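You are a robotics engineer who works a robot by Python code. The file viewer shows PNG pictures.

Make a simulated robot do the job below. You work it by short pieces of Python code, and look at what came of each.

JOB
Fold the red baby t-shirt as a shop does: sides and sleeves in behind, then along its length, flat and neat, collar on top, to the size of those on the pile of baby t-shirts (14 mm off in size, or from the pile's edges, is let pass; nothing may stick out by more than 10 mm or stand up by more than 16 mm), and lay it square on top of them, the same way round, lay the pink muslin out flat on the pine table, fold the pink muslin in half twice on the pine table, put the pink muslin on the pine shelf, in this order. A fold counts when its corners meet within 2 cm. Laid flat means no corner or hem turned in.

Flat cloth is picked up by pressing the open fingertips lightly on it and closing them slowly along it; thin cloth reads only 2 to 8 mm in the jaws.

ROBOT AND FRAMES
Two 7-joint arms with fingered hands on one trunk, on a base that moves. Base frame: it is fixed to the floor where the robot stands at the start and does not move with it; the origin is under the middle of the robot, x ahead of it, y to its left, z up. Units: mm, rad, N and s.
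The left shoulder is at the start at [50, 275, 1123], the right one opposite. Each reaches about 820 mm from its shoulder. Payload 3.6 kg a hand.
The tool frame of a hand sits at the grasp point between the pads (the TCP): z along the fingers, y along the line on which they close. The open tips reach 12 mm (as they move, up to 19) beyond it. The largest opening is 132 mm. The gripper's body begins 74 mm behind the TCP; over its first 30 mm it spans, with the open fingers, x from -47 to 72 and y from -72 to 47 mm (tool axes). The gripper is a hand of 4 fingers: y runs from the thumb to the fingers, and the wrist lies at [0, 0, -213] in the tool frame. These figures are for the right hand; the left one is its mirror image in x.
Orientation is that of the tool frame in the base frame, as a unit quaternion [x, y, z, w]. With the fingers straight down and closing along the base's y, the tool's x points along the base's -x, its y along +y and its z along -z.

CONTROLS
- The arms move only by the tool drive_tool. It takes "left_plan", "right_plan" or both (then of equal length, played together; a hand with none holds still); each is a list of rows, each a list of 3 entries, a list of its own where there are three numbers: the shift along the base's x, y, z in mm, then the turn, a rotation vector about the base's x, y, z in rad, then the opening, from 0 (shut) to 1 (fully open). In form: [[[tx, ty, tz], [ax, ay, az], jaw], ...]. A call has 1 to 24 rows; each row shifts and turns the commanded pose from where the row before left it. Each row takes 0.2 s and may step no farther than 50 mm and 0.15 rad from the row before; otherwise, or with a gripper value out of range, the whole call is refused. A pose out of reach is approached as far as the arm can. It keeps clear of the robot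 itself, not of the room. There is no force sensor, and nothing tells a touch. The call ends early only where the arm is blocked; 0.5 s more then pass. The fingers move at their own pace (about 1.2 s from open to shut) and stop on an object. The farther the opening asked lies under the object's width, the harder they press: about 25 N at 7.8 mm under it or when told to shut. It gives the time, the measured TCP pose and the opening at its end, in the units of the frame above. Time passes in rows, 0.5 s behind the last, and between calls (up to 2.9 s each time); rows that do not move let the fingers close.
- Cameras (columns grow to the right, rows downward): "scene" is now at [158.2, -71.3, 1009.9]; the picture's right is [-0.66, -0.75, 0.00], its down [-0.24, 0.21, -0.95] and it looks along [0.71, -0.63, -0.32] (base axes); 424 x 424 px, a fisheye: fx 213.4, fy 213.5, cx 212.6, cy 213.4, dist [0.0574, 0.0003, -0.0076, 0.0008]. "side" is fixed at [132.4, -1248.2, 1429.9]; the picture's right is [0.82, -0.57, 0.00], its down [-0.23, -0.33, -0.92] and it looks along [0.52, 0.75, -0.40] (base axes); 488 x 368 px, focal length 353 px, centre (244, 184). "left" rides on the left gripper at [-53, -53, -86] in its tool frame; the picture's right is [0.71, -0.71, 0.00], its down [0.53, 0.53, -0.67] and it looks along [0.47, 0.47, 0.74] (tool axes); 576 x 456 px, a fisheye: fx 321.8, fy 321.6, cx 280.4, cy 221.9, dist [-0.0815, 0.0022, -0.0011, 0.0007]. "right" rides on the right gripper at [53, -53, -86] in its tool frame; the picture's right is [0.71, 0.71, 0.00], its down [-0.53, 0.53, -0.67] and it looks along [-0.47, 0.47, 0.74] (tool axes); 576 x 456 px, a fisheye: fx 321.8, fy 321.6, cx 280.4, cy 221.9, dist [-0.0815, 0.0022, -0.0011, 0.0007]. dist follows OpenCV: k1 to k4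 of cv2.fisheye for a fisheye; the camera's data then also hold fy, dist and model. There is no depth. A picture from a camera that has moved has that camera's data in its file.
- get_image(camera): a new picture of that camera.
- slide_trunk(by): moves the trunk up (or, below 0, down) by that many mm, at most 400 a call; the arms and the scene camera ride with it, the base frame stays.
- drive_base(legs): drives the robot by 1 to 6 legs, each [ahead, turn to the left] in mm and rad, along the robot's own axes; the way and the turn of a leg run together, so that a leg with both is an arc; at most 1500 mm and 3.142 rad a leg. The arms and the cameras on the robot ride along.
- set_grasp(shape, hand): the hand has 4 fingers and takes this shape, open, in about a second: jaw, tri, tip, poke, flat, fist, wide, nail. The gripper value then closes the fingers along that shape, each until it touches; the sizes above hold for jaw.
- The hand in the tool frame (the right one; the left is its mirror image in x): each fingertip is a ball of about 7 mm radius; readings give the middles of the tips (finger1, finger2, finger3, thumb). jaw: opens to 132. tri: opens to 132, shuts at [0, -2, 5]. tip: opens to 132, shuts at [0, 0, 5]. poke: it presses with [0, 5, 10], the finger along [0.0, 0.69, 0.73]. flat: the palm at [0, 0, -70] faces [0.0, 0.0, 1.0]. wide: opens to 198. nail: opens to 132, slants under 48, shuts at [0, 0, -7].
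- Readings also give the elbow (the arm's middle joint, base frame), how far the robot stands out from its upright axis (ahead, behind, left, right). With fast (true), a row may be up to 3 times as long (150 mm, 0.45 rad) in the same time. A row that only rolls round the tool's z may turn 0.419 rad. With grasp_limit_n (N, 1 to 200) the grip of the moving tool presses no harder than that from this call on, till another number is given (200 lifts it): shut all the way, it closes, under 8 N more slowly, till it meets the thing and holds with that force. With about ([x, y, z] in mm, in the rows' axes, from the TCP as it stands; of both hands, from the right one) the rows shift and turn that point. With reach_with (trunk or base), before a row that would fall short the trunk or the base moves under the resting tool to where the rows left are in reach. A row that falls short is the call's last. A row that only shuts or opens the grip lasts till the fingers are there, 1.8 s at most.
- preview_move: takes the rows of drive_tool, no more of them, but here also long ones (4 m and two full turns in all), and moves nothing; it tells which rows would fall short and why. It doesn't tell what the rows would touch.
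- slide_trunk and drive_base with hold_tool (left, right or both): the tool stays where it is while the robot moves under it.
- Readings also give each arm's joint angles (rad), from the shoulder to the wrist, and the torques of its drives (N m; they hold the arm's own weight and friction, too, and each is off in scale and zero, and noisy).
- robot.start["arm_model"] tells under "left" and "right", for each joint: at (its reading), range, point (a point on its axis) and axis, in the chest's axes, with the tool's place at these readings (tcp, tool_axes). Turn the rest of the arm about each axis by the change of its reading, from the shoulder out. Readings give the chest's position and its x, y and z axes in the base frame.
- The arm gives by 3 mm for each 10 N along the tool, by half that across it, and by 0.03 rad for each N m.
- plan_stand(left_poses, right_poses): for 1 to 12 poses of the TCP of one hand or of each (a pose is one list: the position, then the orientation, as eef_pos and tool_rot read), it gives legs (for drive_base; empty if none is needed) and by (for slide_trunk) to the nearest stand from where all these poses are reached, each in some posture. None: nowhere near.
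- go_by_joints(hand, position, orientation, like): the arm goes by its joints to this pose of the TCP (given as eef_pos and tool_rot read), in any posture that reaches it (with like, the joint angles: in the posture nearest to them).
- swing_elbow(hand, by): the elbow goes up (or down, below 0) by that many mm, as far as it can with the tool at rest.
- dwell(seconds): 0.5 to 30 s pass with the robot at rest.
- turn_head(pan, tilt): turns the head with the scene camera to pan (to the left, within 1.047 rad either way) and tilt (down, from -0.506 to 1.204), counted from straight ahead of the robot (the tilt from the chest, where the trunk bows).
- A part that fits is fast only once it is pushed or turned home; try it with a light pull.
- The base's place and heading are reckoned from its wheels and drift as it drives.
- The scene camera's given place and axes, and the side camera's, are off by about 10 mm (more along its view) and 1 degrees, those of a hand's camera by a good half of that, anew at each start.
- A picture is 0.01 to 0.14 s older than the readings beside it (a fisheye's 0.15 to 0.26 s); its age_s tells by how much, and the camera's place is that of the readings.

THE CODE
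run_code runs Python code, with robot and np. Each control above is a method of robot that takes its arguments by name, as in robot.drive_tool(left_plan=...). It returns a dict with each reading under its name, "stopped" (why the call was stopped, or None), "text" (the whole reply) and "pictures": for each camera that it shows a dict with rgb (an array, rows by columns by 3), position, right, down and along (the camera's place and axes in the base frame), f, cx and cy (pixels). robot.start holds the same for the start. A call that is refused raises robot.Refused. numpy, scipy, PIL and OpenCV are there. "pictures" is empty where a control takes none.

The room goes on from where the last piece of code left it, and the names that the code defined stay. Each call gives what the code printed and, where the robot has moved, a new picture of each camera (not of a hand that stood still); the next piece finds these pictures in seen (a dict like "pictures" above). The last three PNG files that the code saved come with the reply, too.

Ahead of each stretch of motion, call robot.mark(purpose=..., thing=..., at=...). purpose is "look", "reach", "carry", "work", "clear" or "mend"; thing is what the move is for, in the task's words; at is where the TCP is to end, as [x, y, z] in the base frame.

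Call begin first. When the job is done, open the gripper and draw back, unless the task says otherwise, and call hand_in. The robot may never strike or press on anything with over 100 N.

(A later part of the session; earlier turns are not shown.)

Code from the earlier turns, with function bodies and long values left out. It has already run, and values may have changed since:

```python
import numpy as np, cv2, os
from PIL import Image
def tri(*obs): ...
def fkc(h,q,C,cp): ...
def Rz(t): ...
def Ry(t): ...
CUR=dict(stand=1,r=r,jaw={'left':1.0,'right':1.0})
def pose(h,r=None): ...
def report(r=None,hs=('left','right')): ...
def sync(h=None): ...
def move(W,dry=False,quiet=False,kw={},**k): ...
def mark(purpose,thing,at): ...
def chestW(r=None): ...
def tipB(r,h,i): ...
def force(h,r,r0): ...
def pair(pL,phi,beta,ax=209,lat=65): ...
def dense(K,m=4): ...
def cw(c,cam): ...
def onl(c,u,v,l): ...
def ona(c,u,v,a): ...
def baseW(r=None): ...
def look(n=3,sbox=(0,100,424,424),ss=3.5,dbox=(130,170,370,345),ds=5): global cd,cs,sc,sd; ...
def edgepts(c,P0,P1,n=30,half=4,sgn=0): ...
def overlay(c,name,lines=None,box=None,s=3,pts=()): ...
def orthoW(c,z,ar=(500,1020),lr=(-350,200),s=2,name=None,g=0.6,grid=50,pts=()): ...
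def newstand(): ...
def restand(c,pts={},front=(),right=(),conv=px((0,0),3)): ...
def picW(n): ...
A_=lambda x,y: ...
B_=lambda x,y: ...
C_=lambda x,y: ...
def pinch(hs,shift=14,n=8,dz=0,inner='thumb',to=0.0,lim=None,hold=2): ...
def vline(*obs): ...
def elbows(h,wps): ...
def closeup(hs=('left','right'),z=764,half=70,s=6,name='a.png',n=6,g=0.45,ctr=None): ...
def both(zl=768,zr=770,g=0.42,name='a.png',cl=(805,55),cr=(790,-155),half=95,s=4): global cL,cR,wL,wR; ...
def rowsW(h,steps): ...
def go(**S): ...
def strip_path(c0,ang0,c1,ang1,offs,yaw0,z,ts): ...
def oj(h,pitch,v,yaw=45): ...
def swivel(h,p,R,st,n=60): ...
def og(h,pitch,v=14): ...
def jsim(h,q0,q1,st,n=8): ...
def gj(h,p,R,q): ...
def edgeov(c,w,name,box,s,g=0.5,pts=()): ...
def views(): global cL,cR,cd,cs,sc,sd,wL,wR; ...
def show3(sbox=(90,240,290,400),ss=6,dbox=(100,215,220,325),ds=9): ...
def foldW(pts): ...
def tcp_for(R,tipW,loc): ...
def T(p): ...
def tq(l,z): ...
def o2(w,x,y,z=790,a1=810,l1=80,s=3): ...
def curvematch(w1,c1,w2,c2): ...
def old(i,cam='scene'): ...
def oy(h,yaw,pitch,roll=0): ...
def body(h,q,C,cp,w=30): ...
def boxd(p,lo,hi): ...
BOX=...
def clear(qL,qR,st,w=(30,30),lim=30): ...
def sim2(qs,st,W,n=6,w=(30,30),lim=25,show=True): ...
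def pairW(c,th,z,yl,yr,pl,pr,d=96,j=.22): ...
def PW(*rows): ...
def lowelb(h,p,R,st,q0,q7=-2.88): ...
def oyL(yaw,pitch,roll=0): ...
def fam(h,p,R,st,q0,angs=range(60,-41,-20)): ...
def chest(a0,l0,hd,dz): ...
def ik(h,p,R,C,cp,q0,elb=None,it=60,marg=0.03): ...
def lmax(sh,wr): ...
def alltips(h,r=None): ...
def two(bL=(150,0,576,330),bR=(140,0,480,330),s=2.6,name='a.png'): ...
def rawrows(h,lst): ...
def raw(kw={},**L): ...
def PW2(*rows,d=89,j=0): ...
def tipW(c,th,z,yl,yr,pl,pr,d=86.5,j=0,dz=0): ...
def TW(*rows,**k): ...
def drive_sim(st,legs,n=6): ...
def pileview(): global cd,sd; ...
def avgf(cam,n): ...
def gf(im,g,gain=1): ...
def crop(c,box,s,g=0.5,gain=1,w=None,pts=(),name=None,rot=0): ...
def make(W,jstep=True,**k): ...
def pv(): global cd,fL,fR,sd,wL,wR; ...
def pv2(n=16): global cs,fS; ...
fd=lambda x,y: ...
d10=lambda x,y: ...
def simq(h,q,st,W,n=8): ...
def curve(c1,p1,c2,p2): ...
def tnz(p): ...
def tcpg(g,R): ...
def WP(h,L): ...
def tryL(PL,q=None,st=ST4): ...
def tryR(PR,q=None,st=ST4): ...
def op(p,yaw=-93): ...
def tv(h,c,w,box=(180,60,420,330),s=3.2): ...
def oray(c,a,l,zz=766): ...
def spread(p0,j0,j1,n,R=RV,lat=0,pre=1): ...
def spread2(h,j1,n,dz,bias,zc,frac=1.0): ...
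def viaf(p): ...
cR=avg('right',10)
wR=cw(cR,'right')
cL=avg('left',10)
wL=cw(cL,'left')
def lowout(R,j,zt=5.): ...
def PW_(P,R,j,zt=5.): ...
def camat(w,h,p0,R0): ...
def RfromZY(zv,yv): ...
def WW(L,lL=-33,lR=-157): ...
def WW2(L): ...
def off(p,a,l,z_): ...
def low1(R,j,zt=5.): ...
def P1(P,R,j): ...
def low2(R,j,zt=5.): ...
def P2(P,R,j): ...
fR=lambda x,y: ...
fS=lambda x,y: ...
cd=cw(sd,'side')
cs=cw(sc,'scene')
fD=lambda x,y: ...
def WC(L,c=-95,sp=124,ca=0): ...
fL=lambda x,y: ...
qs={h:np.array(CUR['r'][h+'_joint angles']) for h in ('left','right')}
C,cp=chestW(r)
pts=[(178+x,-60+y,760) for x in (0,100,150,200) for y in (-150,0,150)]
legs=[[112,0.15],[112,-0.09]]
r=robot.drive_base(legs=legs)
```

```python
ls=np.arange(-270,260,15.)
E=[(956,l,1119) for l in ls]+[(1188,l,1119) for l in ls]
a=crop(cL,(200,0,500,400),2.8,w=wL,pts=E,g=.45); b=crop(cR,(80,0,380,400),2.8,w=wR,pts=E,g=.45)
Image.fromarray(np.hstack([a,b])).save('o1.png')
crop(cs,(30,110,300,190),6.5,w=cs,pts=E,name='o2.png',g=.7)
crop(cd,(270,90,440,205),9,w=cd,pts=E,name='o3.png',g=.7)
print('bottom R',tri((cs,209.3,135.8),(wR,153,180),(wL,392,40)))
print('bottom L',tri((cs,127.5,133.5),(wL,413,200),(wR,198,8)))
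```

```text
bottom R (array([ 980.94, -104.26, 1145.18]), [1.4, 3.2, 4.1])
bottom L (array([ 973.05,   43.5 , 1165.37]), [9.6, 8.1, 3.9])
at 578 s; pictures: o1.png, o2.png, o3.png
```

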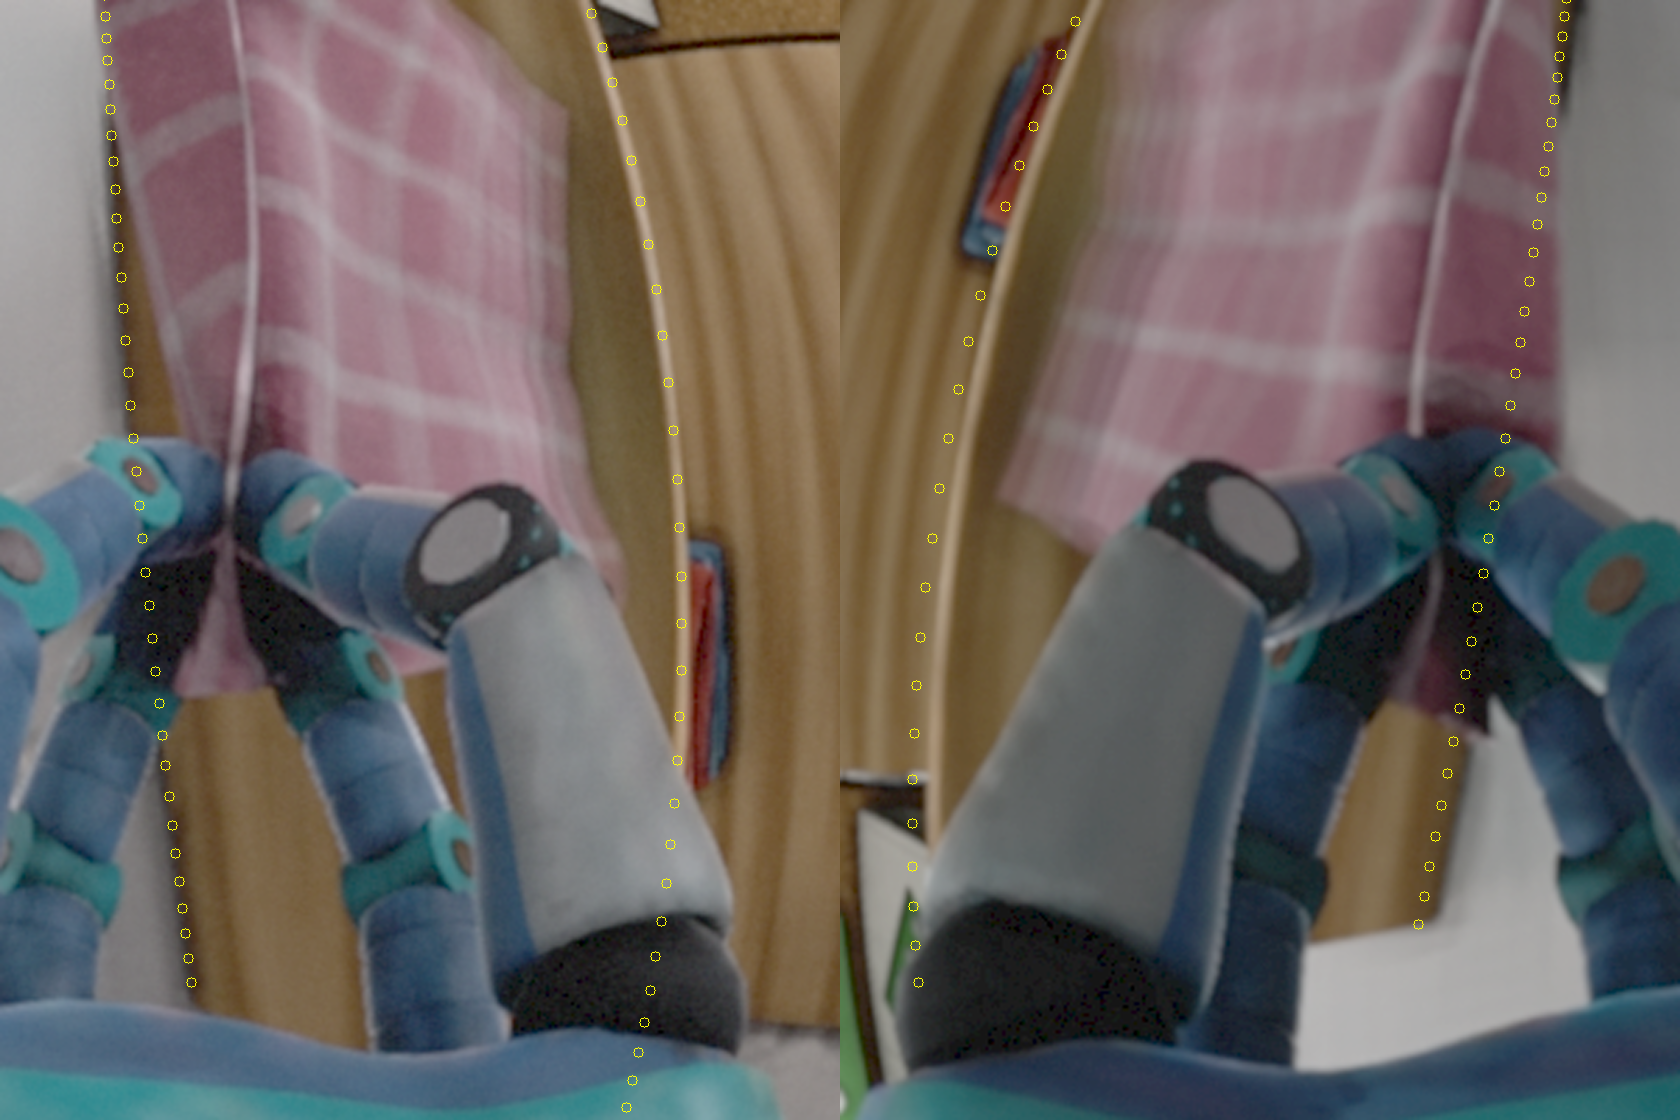

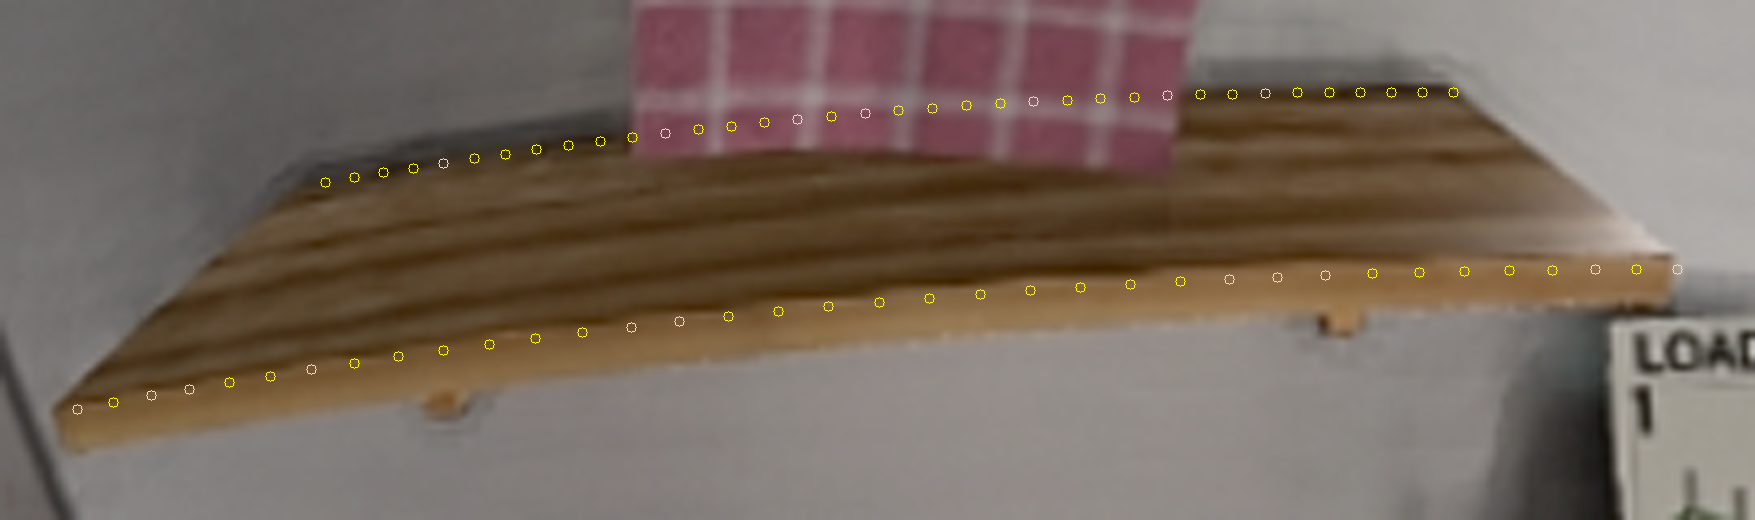

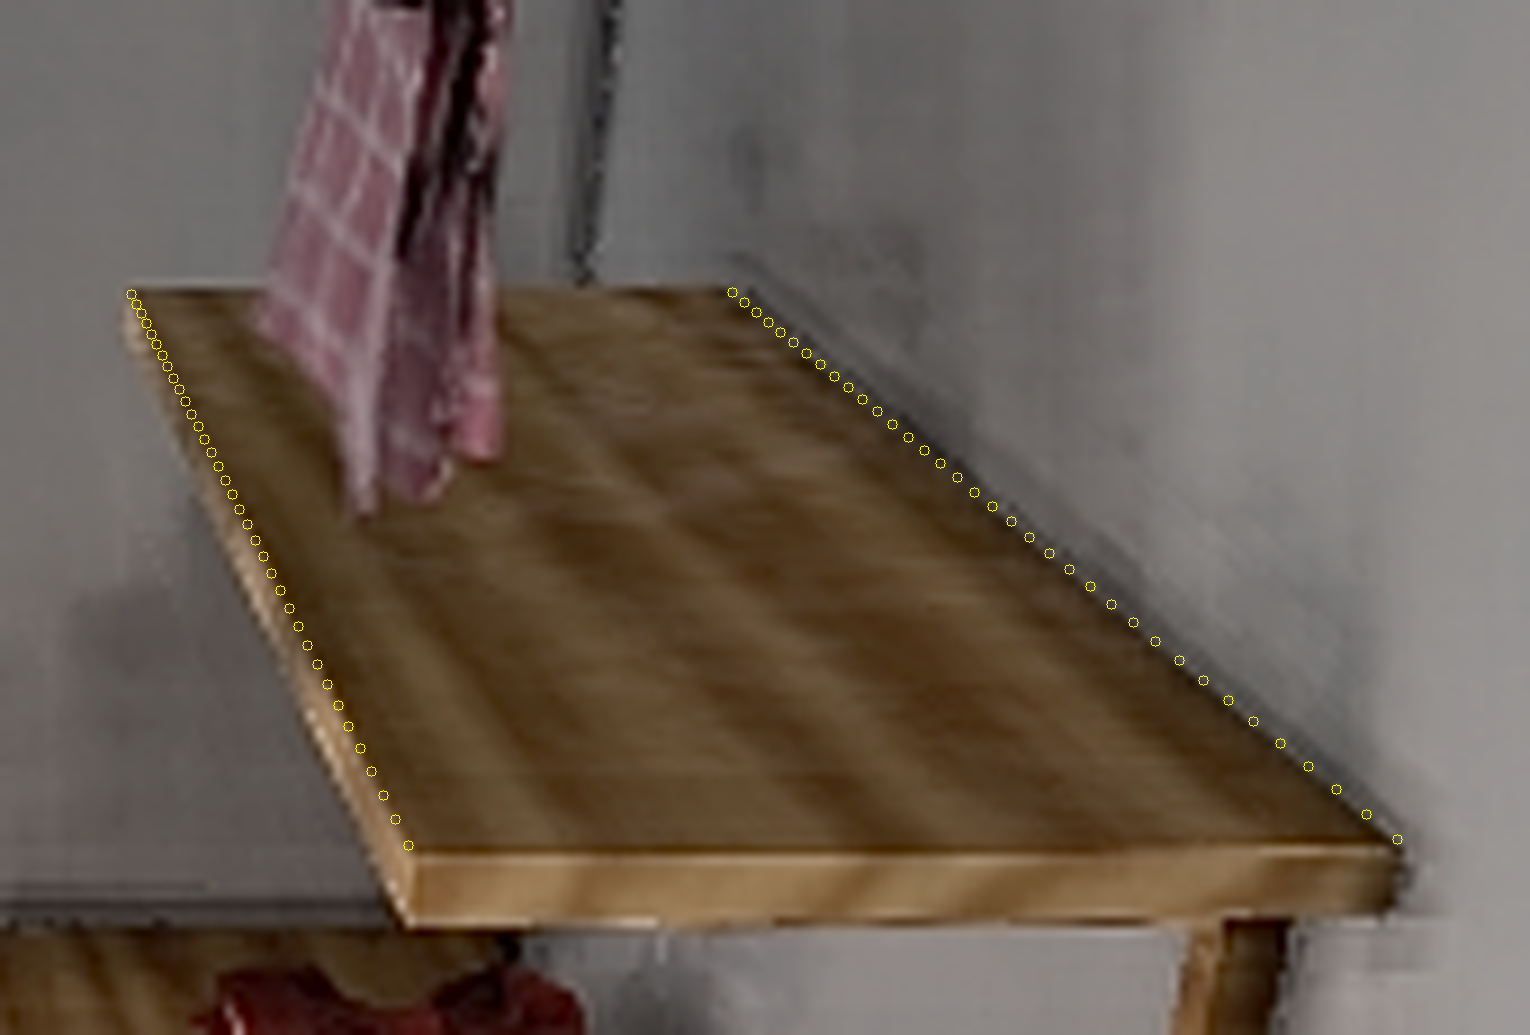

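```python
BOX['shelf']=([958,-273,1099],[1188,260,1122])
C,cp=chestW(CUR['r']); ST8=(404.3,-34.0,0.05,cp[2]-1098)
_chest_old=chest
def chest(a0,l0,hd,dz): return (Rz(hd)@Ry(0.03 if dz<150 else 0.0), np.array([a0,l0,1098.+dz])+Rz(hd)@np.array([7. if dz<150 else 4.8,0,0]))
qs={h:np.array(CUR['r'][h+'_joint angles']) for h in ('left','right')}
print(fkc('left',qs['left'],*chest(*ST8))[0].round(),pose('left')[0].round())
cL_=-40
LAY=[(1070,1303,44,50,38,66),(1130,1298,39,46,35,70),(1147,1294,38,45,34,72),(1143,1279,38,45,34,72),(1128,1268,39,46,34,74),(1090,1243,40,47,33,78),(1055,1213,42,48,32,83),(1025,1184,43,49,31,88),(1005,1162,44,50,30,91),(995,1149,44,50,30,92)]
_=sim2(qs,ST8,WC(LAY,c=cL_,sp=118),w=(10,10),lim=35)
```

```text
[ 981.   23. 1309.] [ 977.   21. 1308.]
l [1065.   23. 1308.] err 0 elb [ 721.  223. 1274.] wr [ 944.  141. 1440.] [ 1.13  0.07 -0.05  1.23  0.61 -1.41  0.92]
r [1066. -104. 1308.] err 0 elb [ 752. -420. 1357.] wr [ 957. -234. 1440.] [ 1.25  0.72 -0.8   1.36 -1.78  0.98 -1.97]
      {}
l [1125.   23. 1303.] err 0 elb [ 734.  212. 1312.] wr [ 988.  134. 1426.] [ 1.26  0.07 -0.03  0.89  0.6  -1.16  0.8 ]
r [1125. -104. 1303.] err 0 elb [ 765. -380. 1359.] wr [1003. -231. 1426.] [ 1.3   0.6  -0.8   1.05 -1.76  0.89 -2.19]
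      {'Rfing-wallB': 32}
l [1142.   23. 1298.] err 0 elb [ 737.  207. 1327.] wr [1001.  133. 1419.] [ 1.31  0.07 -0.02  0.75  0.62 -1.07  0.72]
r [1142. -104. 1298.] err 0 elb [ 768. -366. 1360.] wr [1016. -230. 1418.] [ 1.32  0.55 -0.79  0.95 -1.75  0.86 -2.29]
      {'Rfing-wallB': 17, 'Lfing-wallB': 22}
l [1138.   23. 1283.] err 0 elb [ 733.  209. 1312.] wr [ 997.  133. 1404.] [ 1.27  0.06 -0.03  0.8   0.61 -1.07  0.73]
r [1138. -104. 1283.] err 0 elb [ 765. -371. 1350.] wr [1012. -230. 1403.] [ 1.29  0.56 -0.8   0.98 -1.76  0.83 -2.27]
      {'Rfing-wallB': 18, 'Lfing-wallB': 24}
l [1123.   23. 1272.] err 0 elb [ 726.  215. 1288.] wr [ 984.  135. 1393.] [ 1.19  0.06 -0.05  0.93  0.61 -1.11  0.71]
r [1123. -104. 1272.] err 0 elb [ 760. -386. 1340.] wr [1000. -232. 1392.] [ 1.24  0.6  -0.81  1.09 -1.78  0.82 -2.26]
      {'Rfing-wallB': 25, 'Lfing-wallB': 31}
l [1085.   23. 1247.] err 0 elb [ 703.  227. 1236.] wr [ 947.  139. 1364.] [ 1.    0.06 -0.11  1.2   0.59 -1.17  0.7 ]
r [1085. -104. 1247.] err 0 elb [ 744. -420. 1317.] wr [ 963. -236. 1364.] [ 1.13  0.68 -0.83  1.33 -1.88  0.77 -2.18]
      {}
l [1050.   24. 1217.] err 0 elb [ 677.  240. 1196.] wr [ 915.  145. 1331.] [ 0.85  0.07 -0.16  1.38  0.6  -1.18  0.62]
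r [1050. -104. 1217.] err 0 elb [ 727. -444. 1296.] wr [ 929. -240. 1331.] [ 1.03  0.74 -0.86  1.5  -1.98  0.72 -2.16]
      {}
l [1020.   24. 1188.] err 0 elb [ 649.  251. 1165.] wr [ 885.  149. 1299.] [ 0.72  0.08 -0.21  1.51  0.61 -1.15  0.54]
r [1021. -104. 1188.] err 0 elb [ 710. -461. 1278.] wr [ 900. -243. 1299.] [ 0.94  0.77 -0.88  1.62 -2.07  0.66 -2.17]
      {}
l [1000.   24. 1166.] err 0 elb [ 629.  259. 1146.] wr [ 866.  153. 1273.] [ 0.63  0.1  -0.25  1.58  0.62 -1.11  0.47]
r [1001. -104. 1166.] err 0 elb [ 697. -471. 1264.] wr [ 881. -247. 1273.] [ 0.88  0.79 -0.9   1.68 -2.14  0.6  -2.19]
      {'Lfing-shelf': 22, 'Rfing-shelf': 22}
l [ 990.   24. 1153.] err 0 elb [ 617.  262. 1138.] wr [ 856.  153. 1260.] [ 0.59  0.1  -0.27  1.61  0.61 -1.1   0.45]
r [ 991. -104. 1153.] err 0 elb [ 691. -474. 1255.] wr [ 871. -247. 1260.] [ 0.84  0.79 -0.9   1.71 -2.19  0.59 -2.18]
      {'Lfing-shelf': 10, 'Rfing-shelf': 10}
at 578 s; pictures: none, as the robot has not moved
```

```python
mark('carry','pink muslin',(1142,23,1298))
Wc=WC([(1000,1303,48,52,41,61),(1070,1303,44,50,38,66),(1115,1300,40,47,36,69),(1135,1297,39,46,35,71),(1143,1295,38,45,34,72),(1146,1294,38,45,34,72)],c=cL_,sp=118)
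r0=CUR['r']
r=move(Wc,step=22,rstep=.1)
views()
crop(cd,(280,60,440,205),9,w=cd,name='o3.png',g=.7)
crop(cs,(90,30,260,170),8,w=cs,name='o2.png',g=.7)
a=crop(cL,(180,0,480,300),2.8,w=wL,pts=E,g=.45); b=crop(cR,(100,0,400,300),2.8,w=wR,pts=E,g=.45)
Image.fromarray(np.hstack([a,b])).save('o1.png')
```

```text
t 580.4 stopped None
left tcp [1141.8   22.  1297.6] z [ 0.65 -0.51 -0.56] y [0.75 0.55 0.37] w 0.0 elb [ 734.  202. 1333.] q [ 1.33  0.07 -0.01  0.71  0.63 -1.05  0.7 ]
    tips [[-0.4, 8.7, 6.6], [-0.6, -8.0, 5.9]] tq [15.66  5.2   1.5   3.54 -0.31  0.59  0.01]
right tcp [1142.1 -102.7 1297.3] z [ 0.58  0.59 -0.56] y [ 0.81 -0.45  0.37] w 0.0 elb [ 765. -362. 1363.] q [ 1.34  0.53 -0.8   0.91 -1.73  0.85 -2.3 ]
    tips [[-0.1, 8.8, 7.1], [-0.5, -6.0, 5.2]] tq [16.09  7.29  5.16  0.23 -0.46 -0.32  0.  ]
at 581 s; pictures: scene, right, left, side, o3.png, o2.png, o1.png
```

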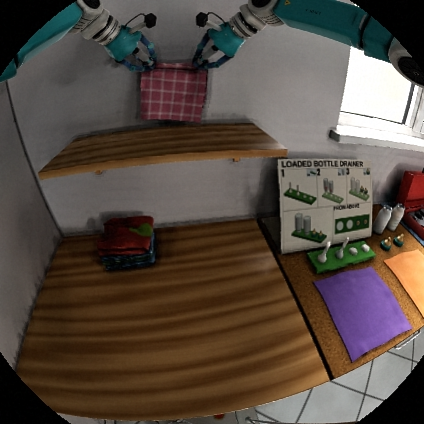

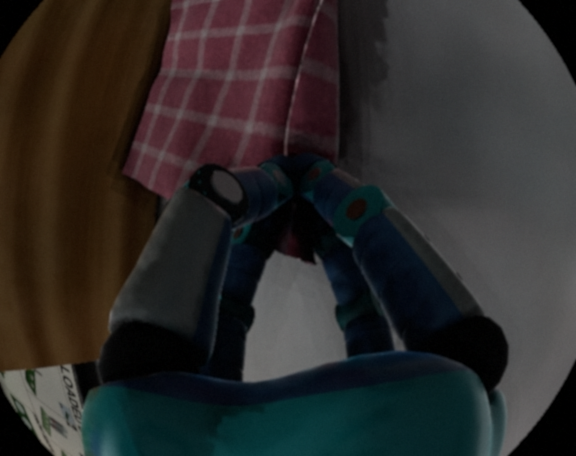

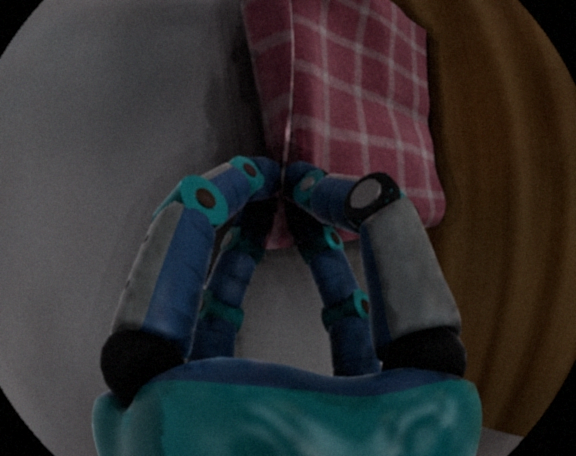

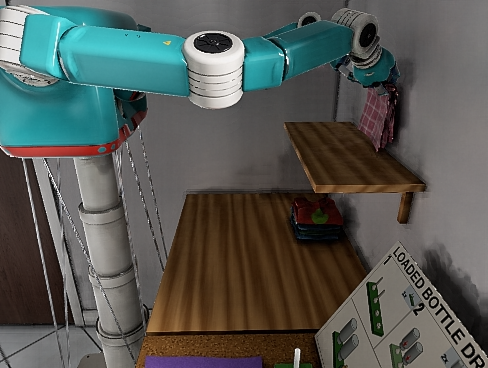

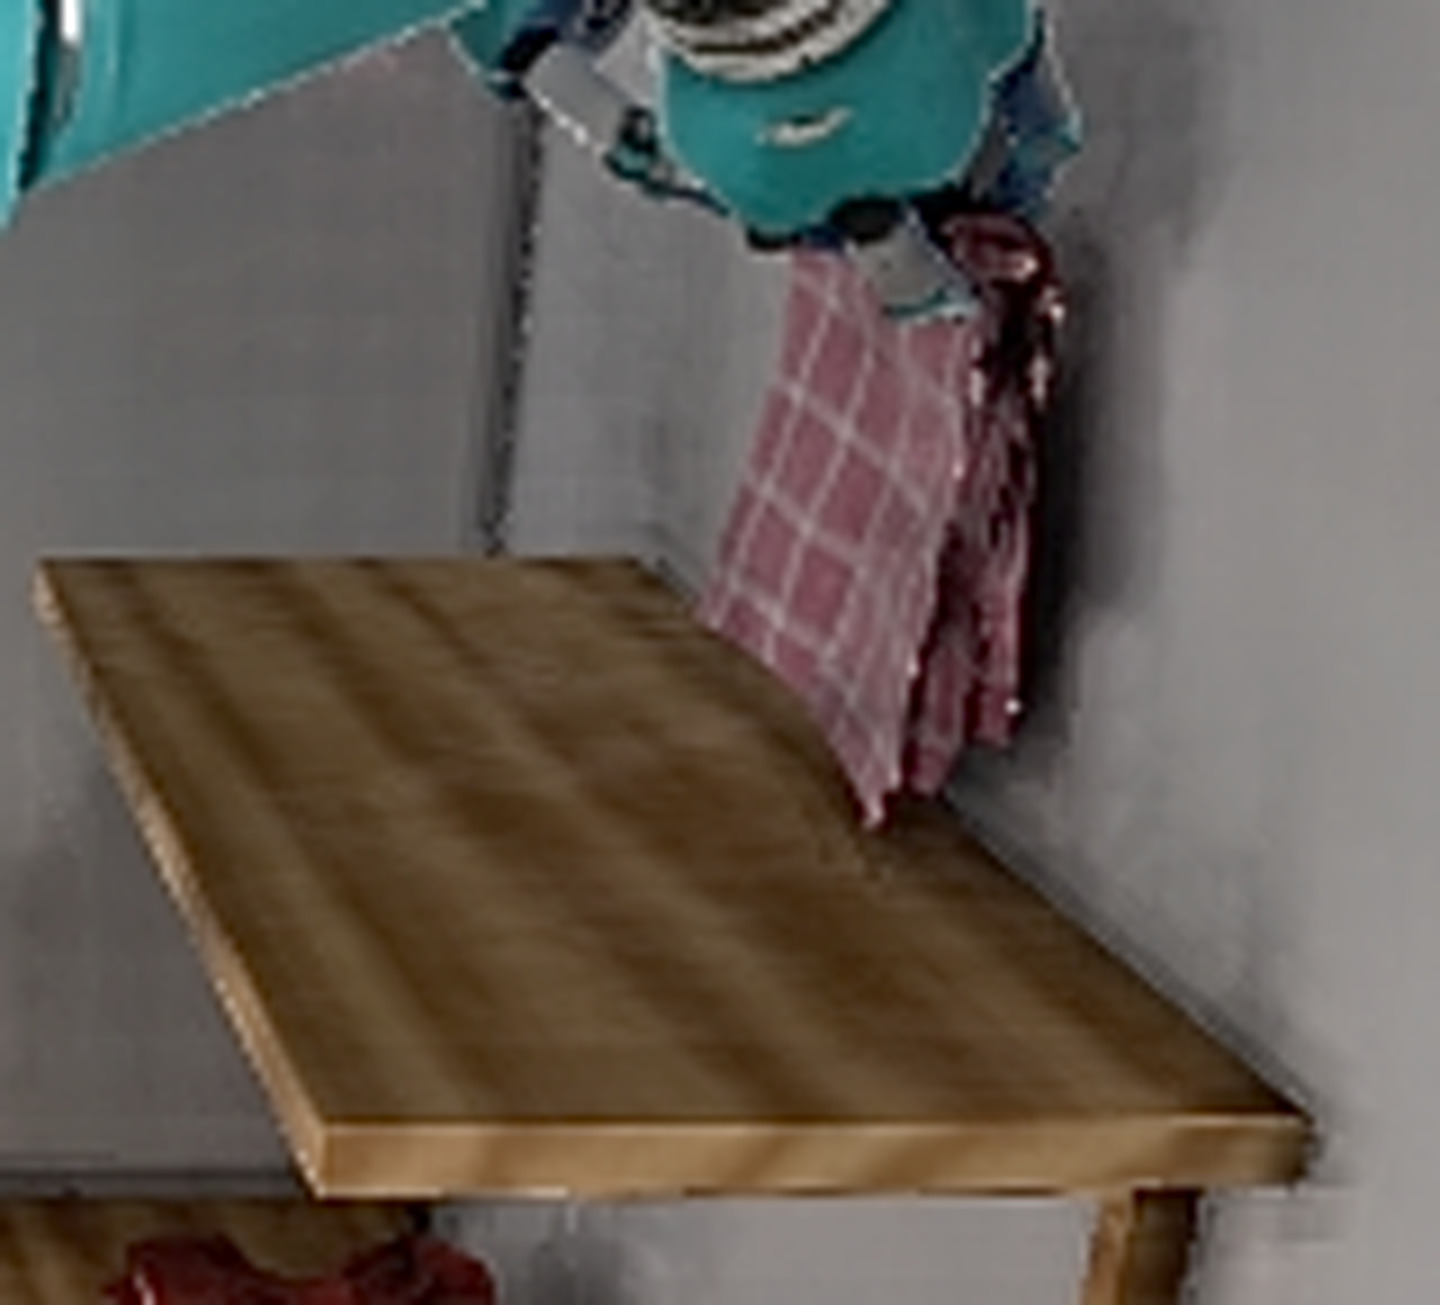

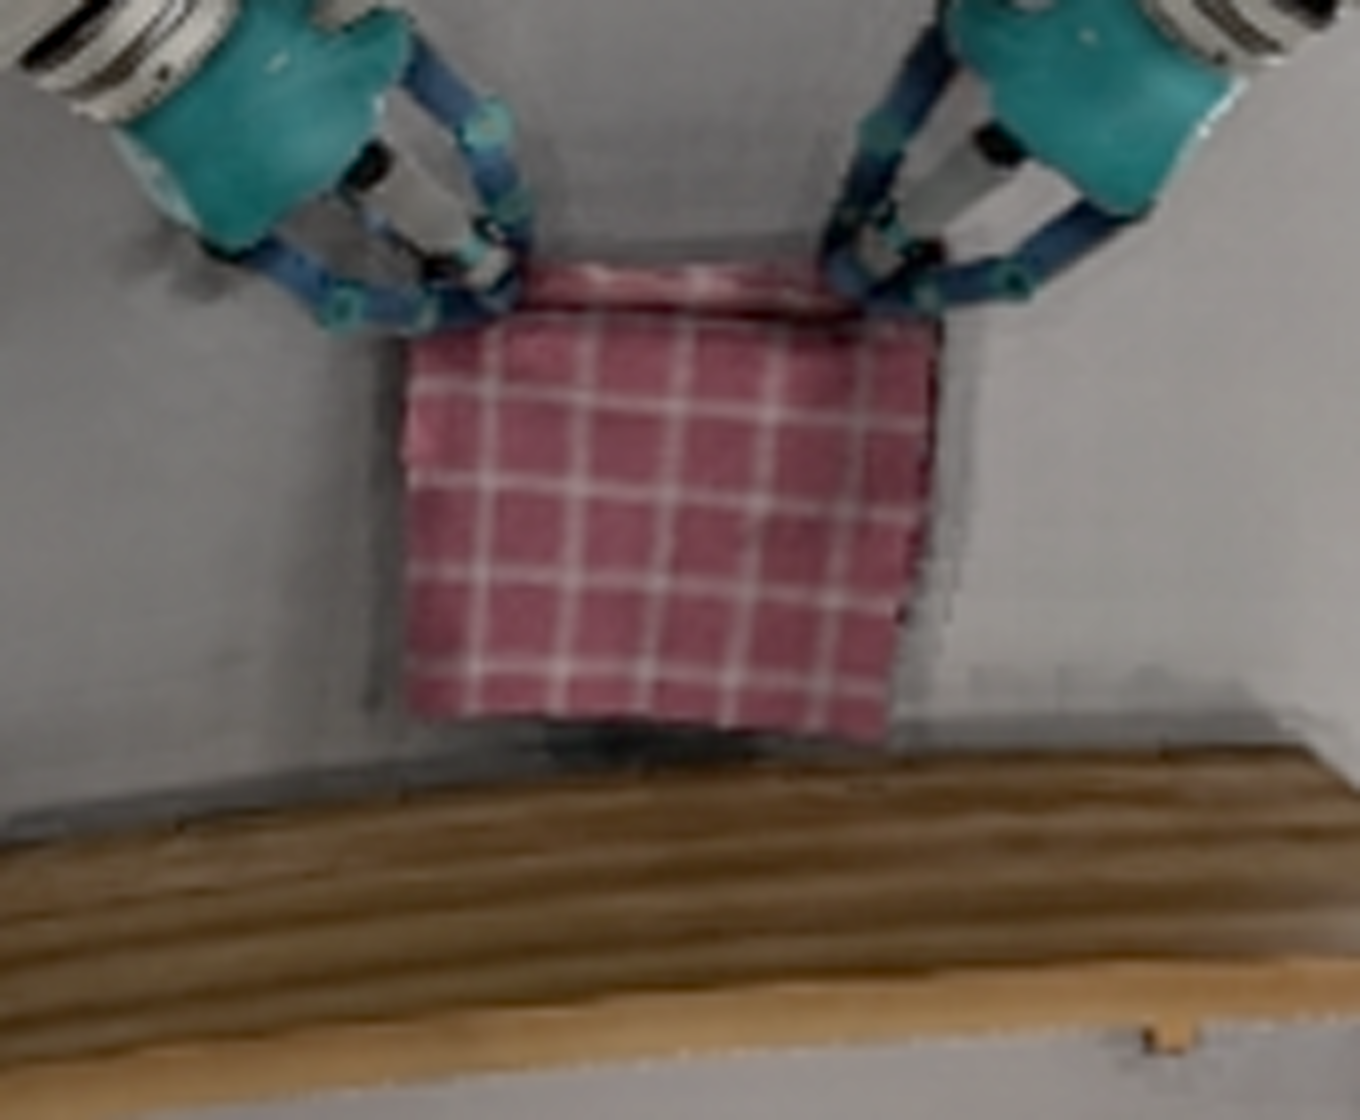

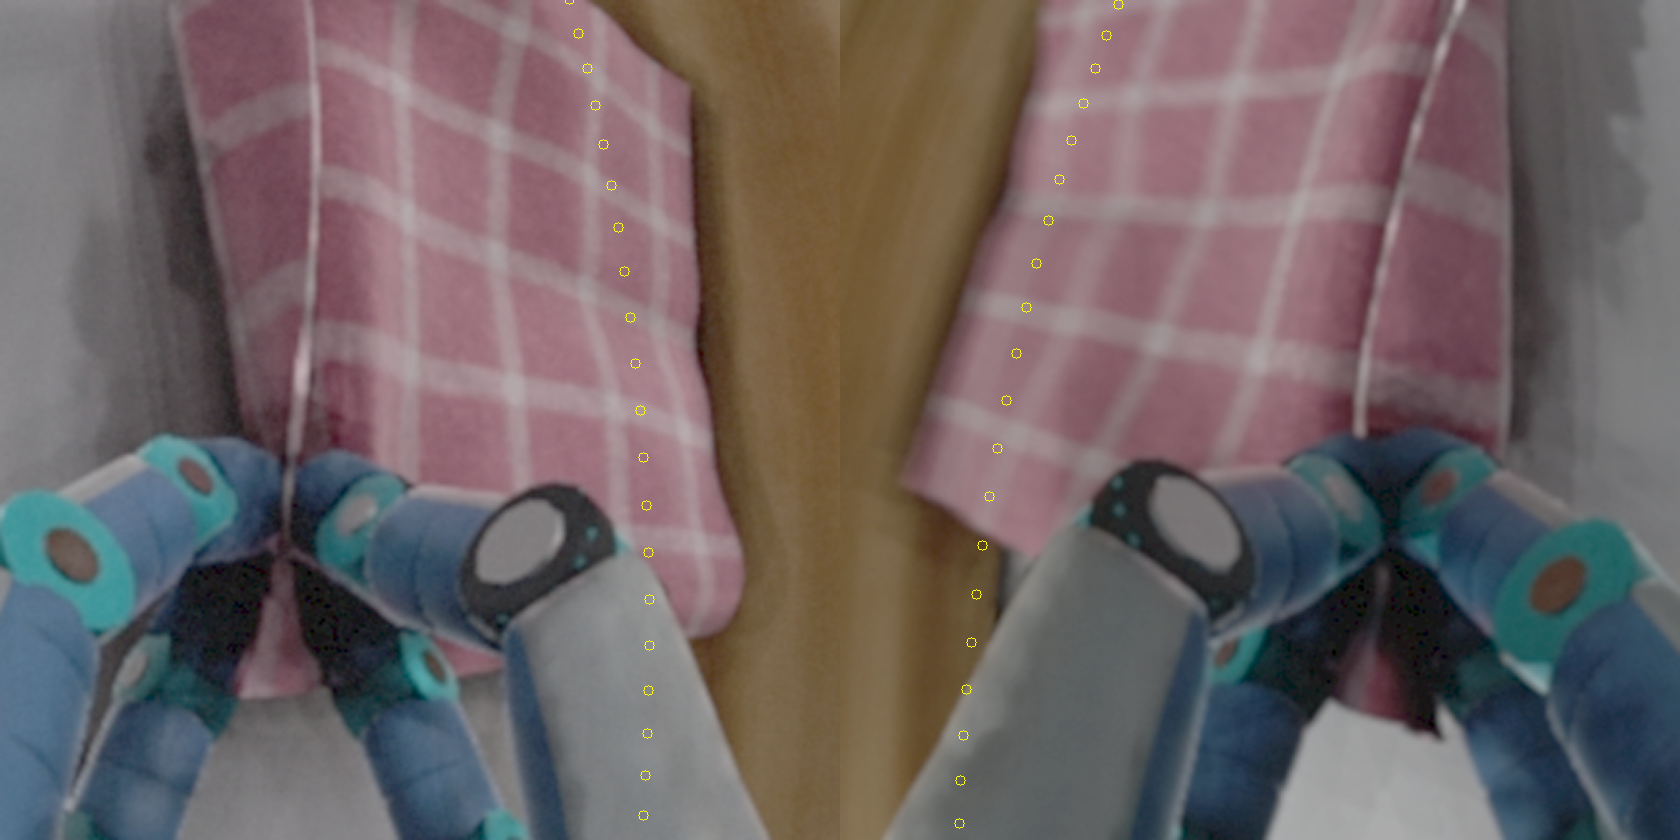

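```python
mark('carry','pink muslin',(1050,24,1215))
Wc=WC([(1145,1284,38,45,34,72),(1139,1275,38,45,34,73),(1127,1265,39,46,34,74),(1092,1240,40,47,33,78),(1058,1211,42,48,32,83)],c=cL_,sp=118)
r=move(Wc,step=15,rstep=.1)
views()
crop(cd,(280,60,440,205),9,w=cd,name='o3.png',g=.7)
crop(cs,(90,50,260,170),9,w=cs,name='o2.png',g=.7)
a=crop(cL,(180,0,480,300),2.8,w=wL,g=.45); b=crop(cR,(100,0,400,300),2.8,w=wR,g=.45)
Image.fromarray(np.hstack([a,b])).save('o1.png')
```

```text
t 583.8 stopped None
left tcp [1054.4   22.7 1214.2] z [ 0.63 -0.57 -0.53] y [0.77 0.37 0.52] w 0.0 elb [ 676.  235. 1199.] q [ 0.87  0.06 -0.14  1.34  0.61 -1.16  0.59]
    tips [[-0.4, 8.7, 6.6], [-0.6, -8.0, 5.9]] tq [13.28  2.59  2.2   3.98 -0.19  0.37  0.02]
right tcp [1054.5 -102.9 1214.5] z [ 0.57  0.63 -0.53] y [ 0.8  -0.29  0.52] w 0.0 elb [ 727. -439. 1295.] q [ 1.04  0.71 -0.86  1.46 -1.97  0.71 -2.18]
    tips [[-0.1, 8.8, 7.1], [-0.5, -4.2, 6.2]] tq [13.79  6.7   6.72  0.7  -0.23 -0.35 -0.07]
at 584 s; pictures: scene, right, left, side, o3.png, o2.png, o1.png
```

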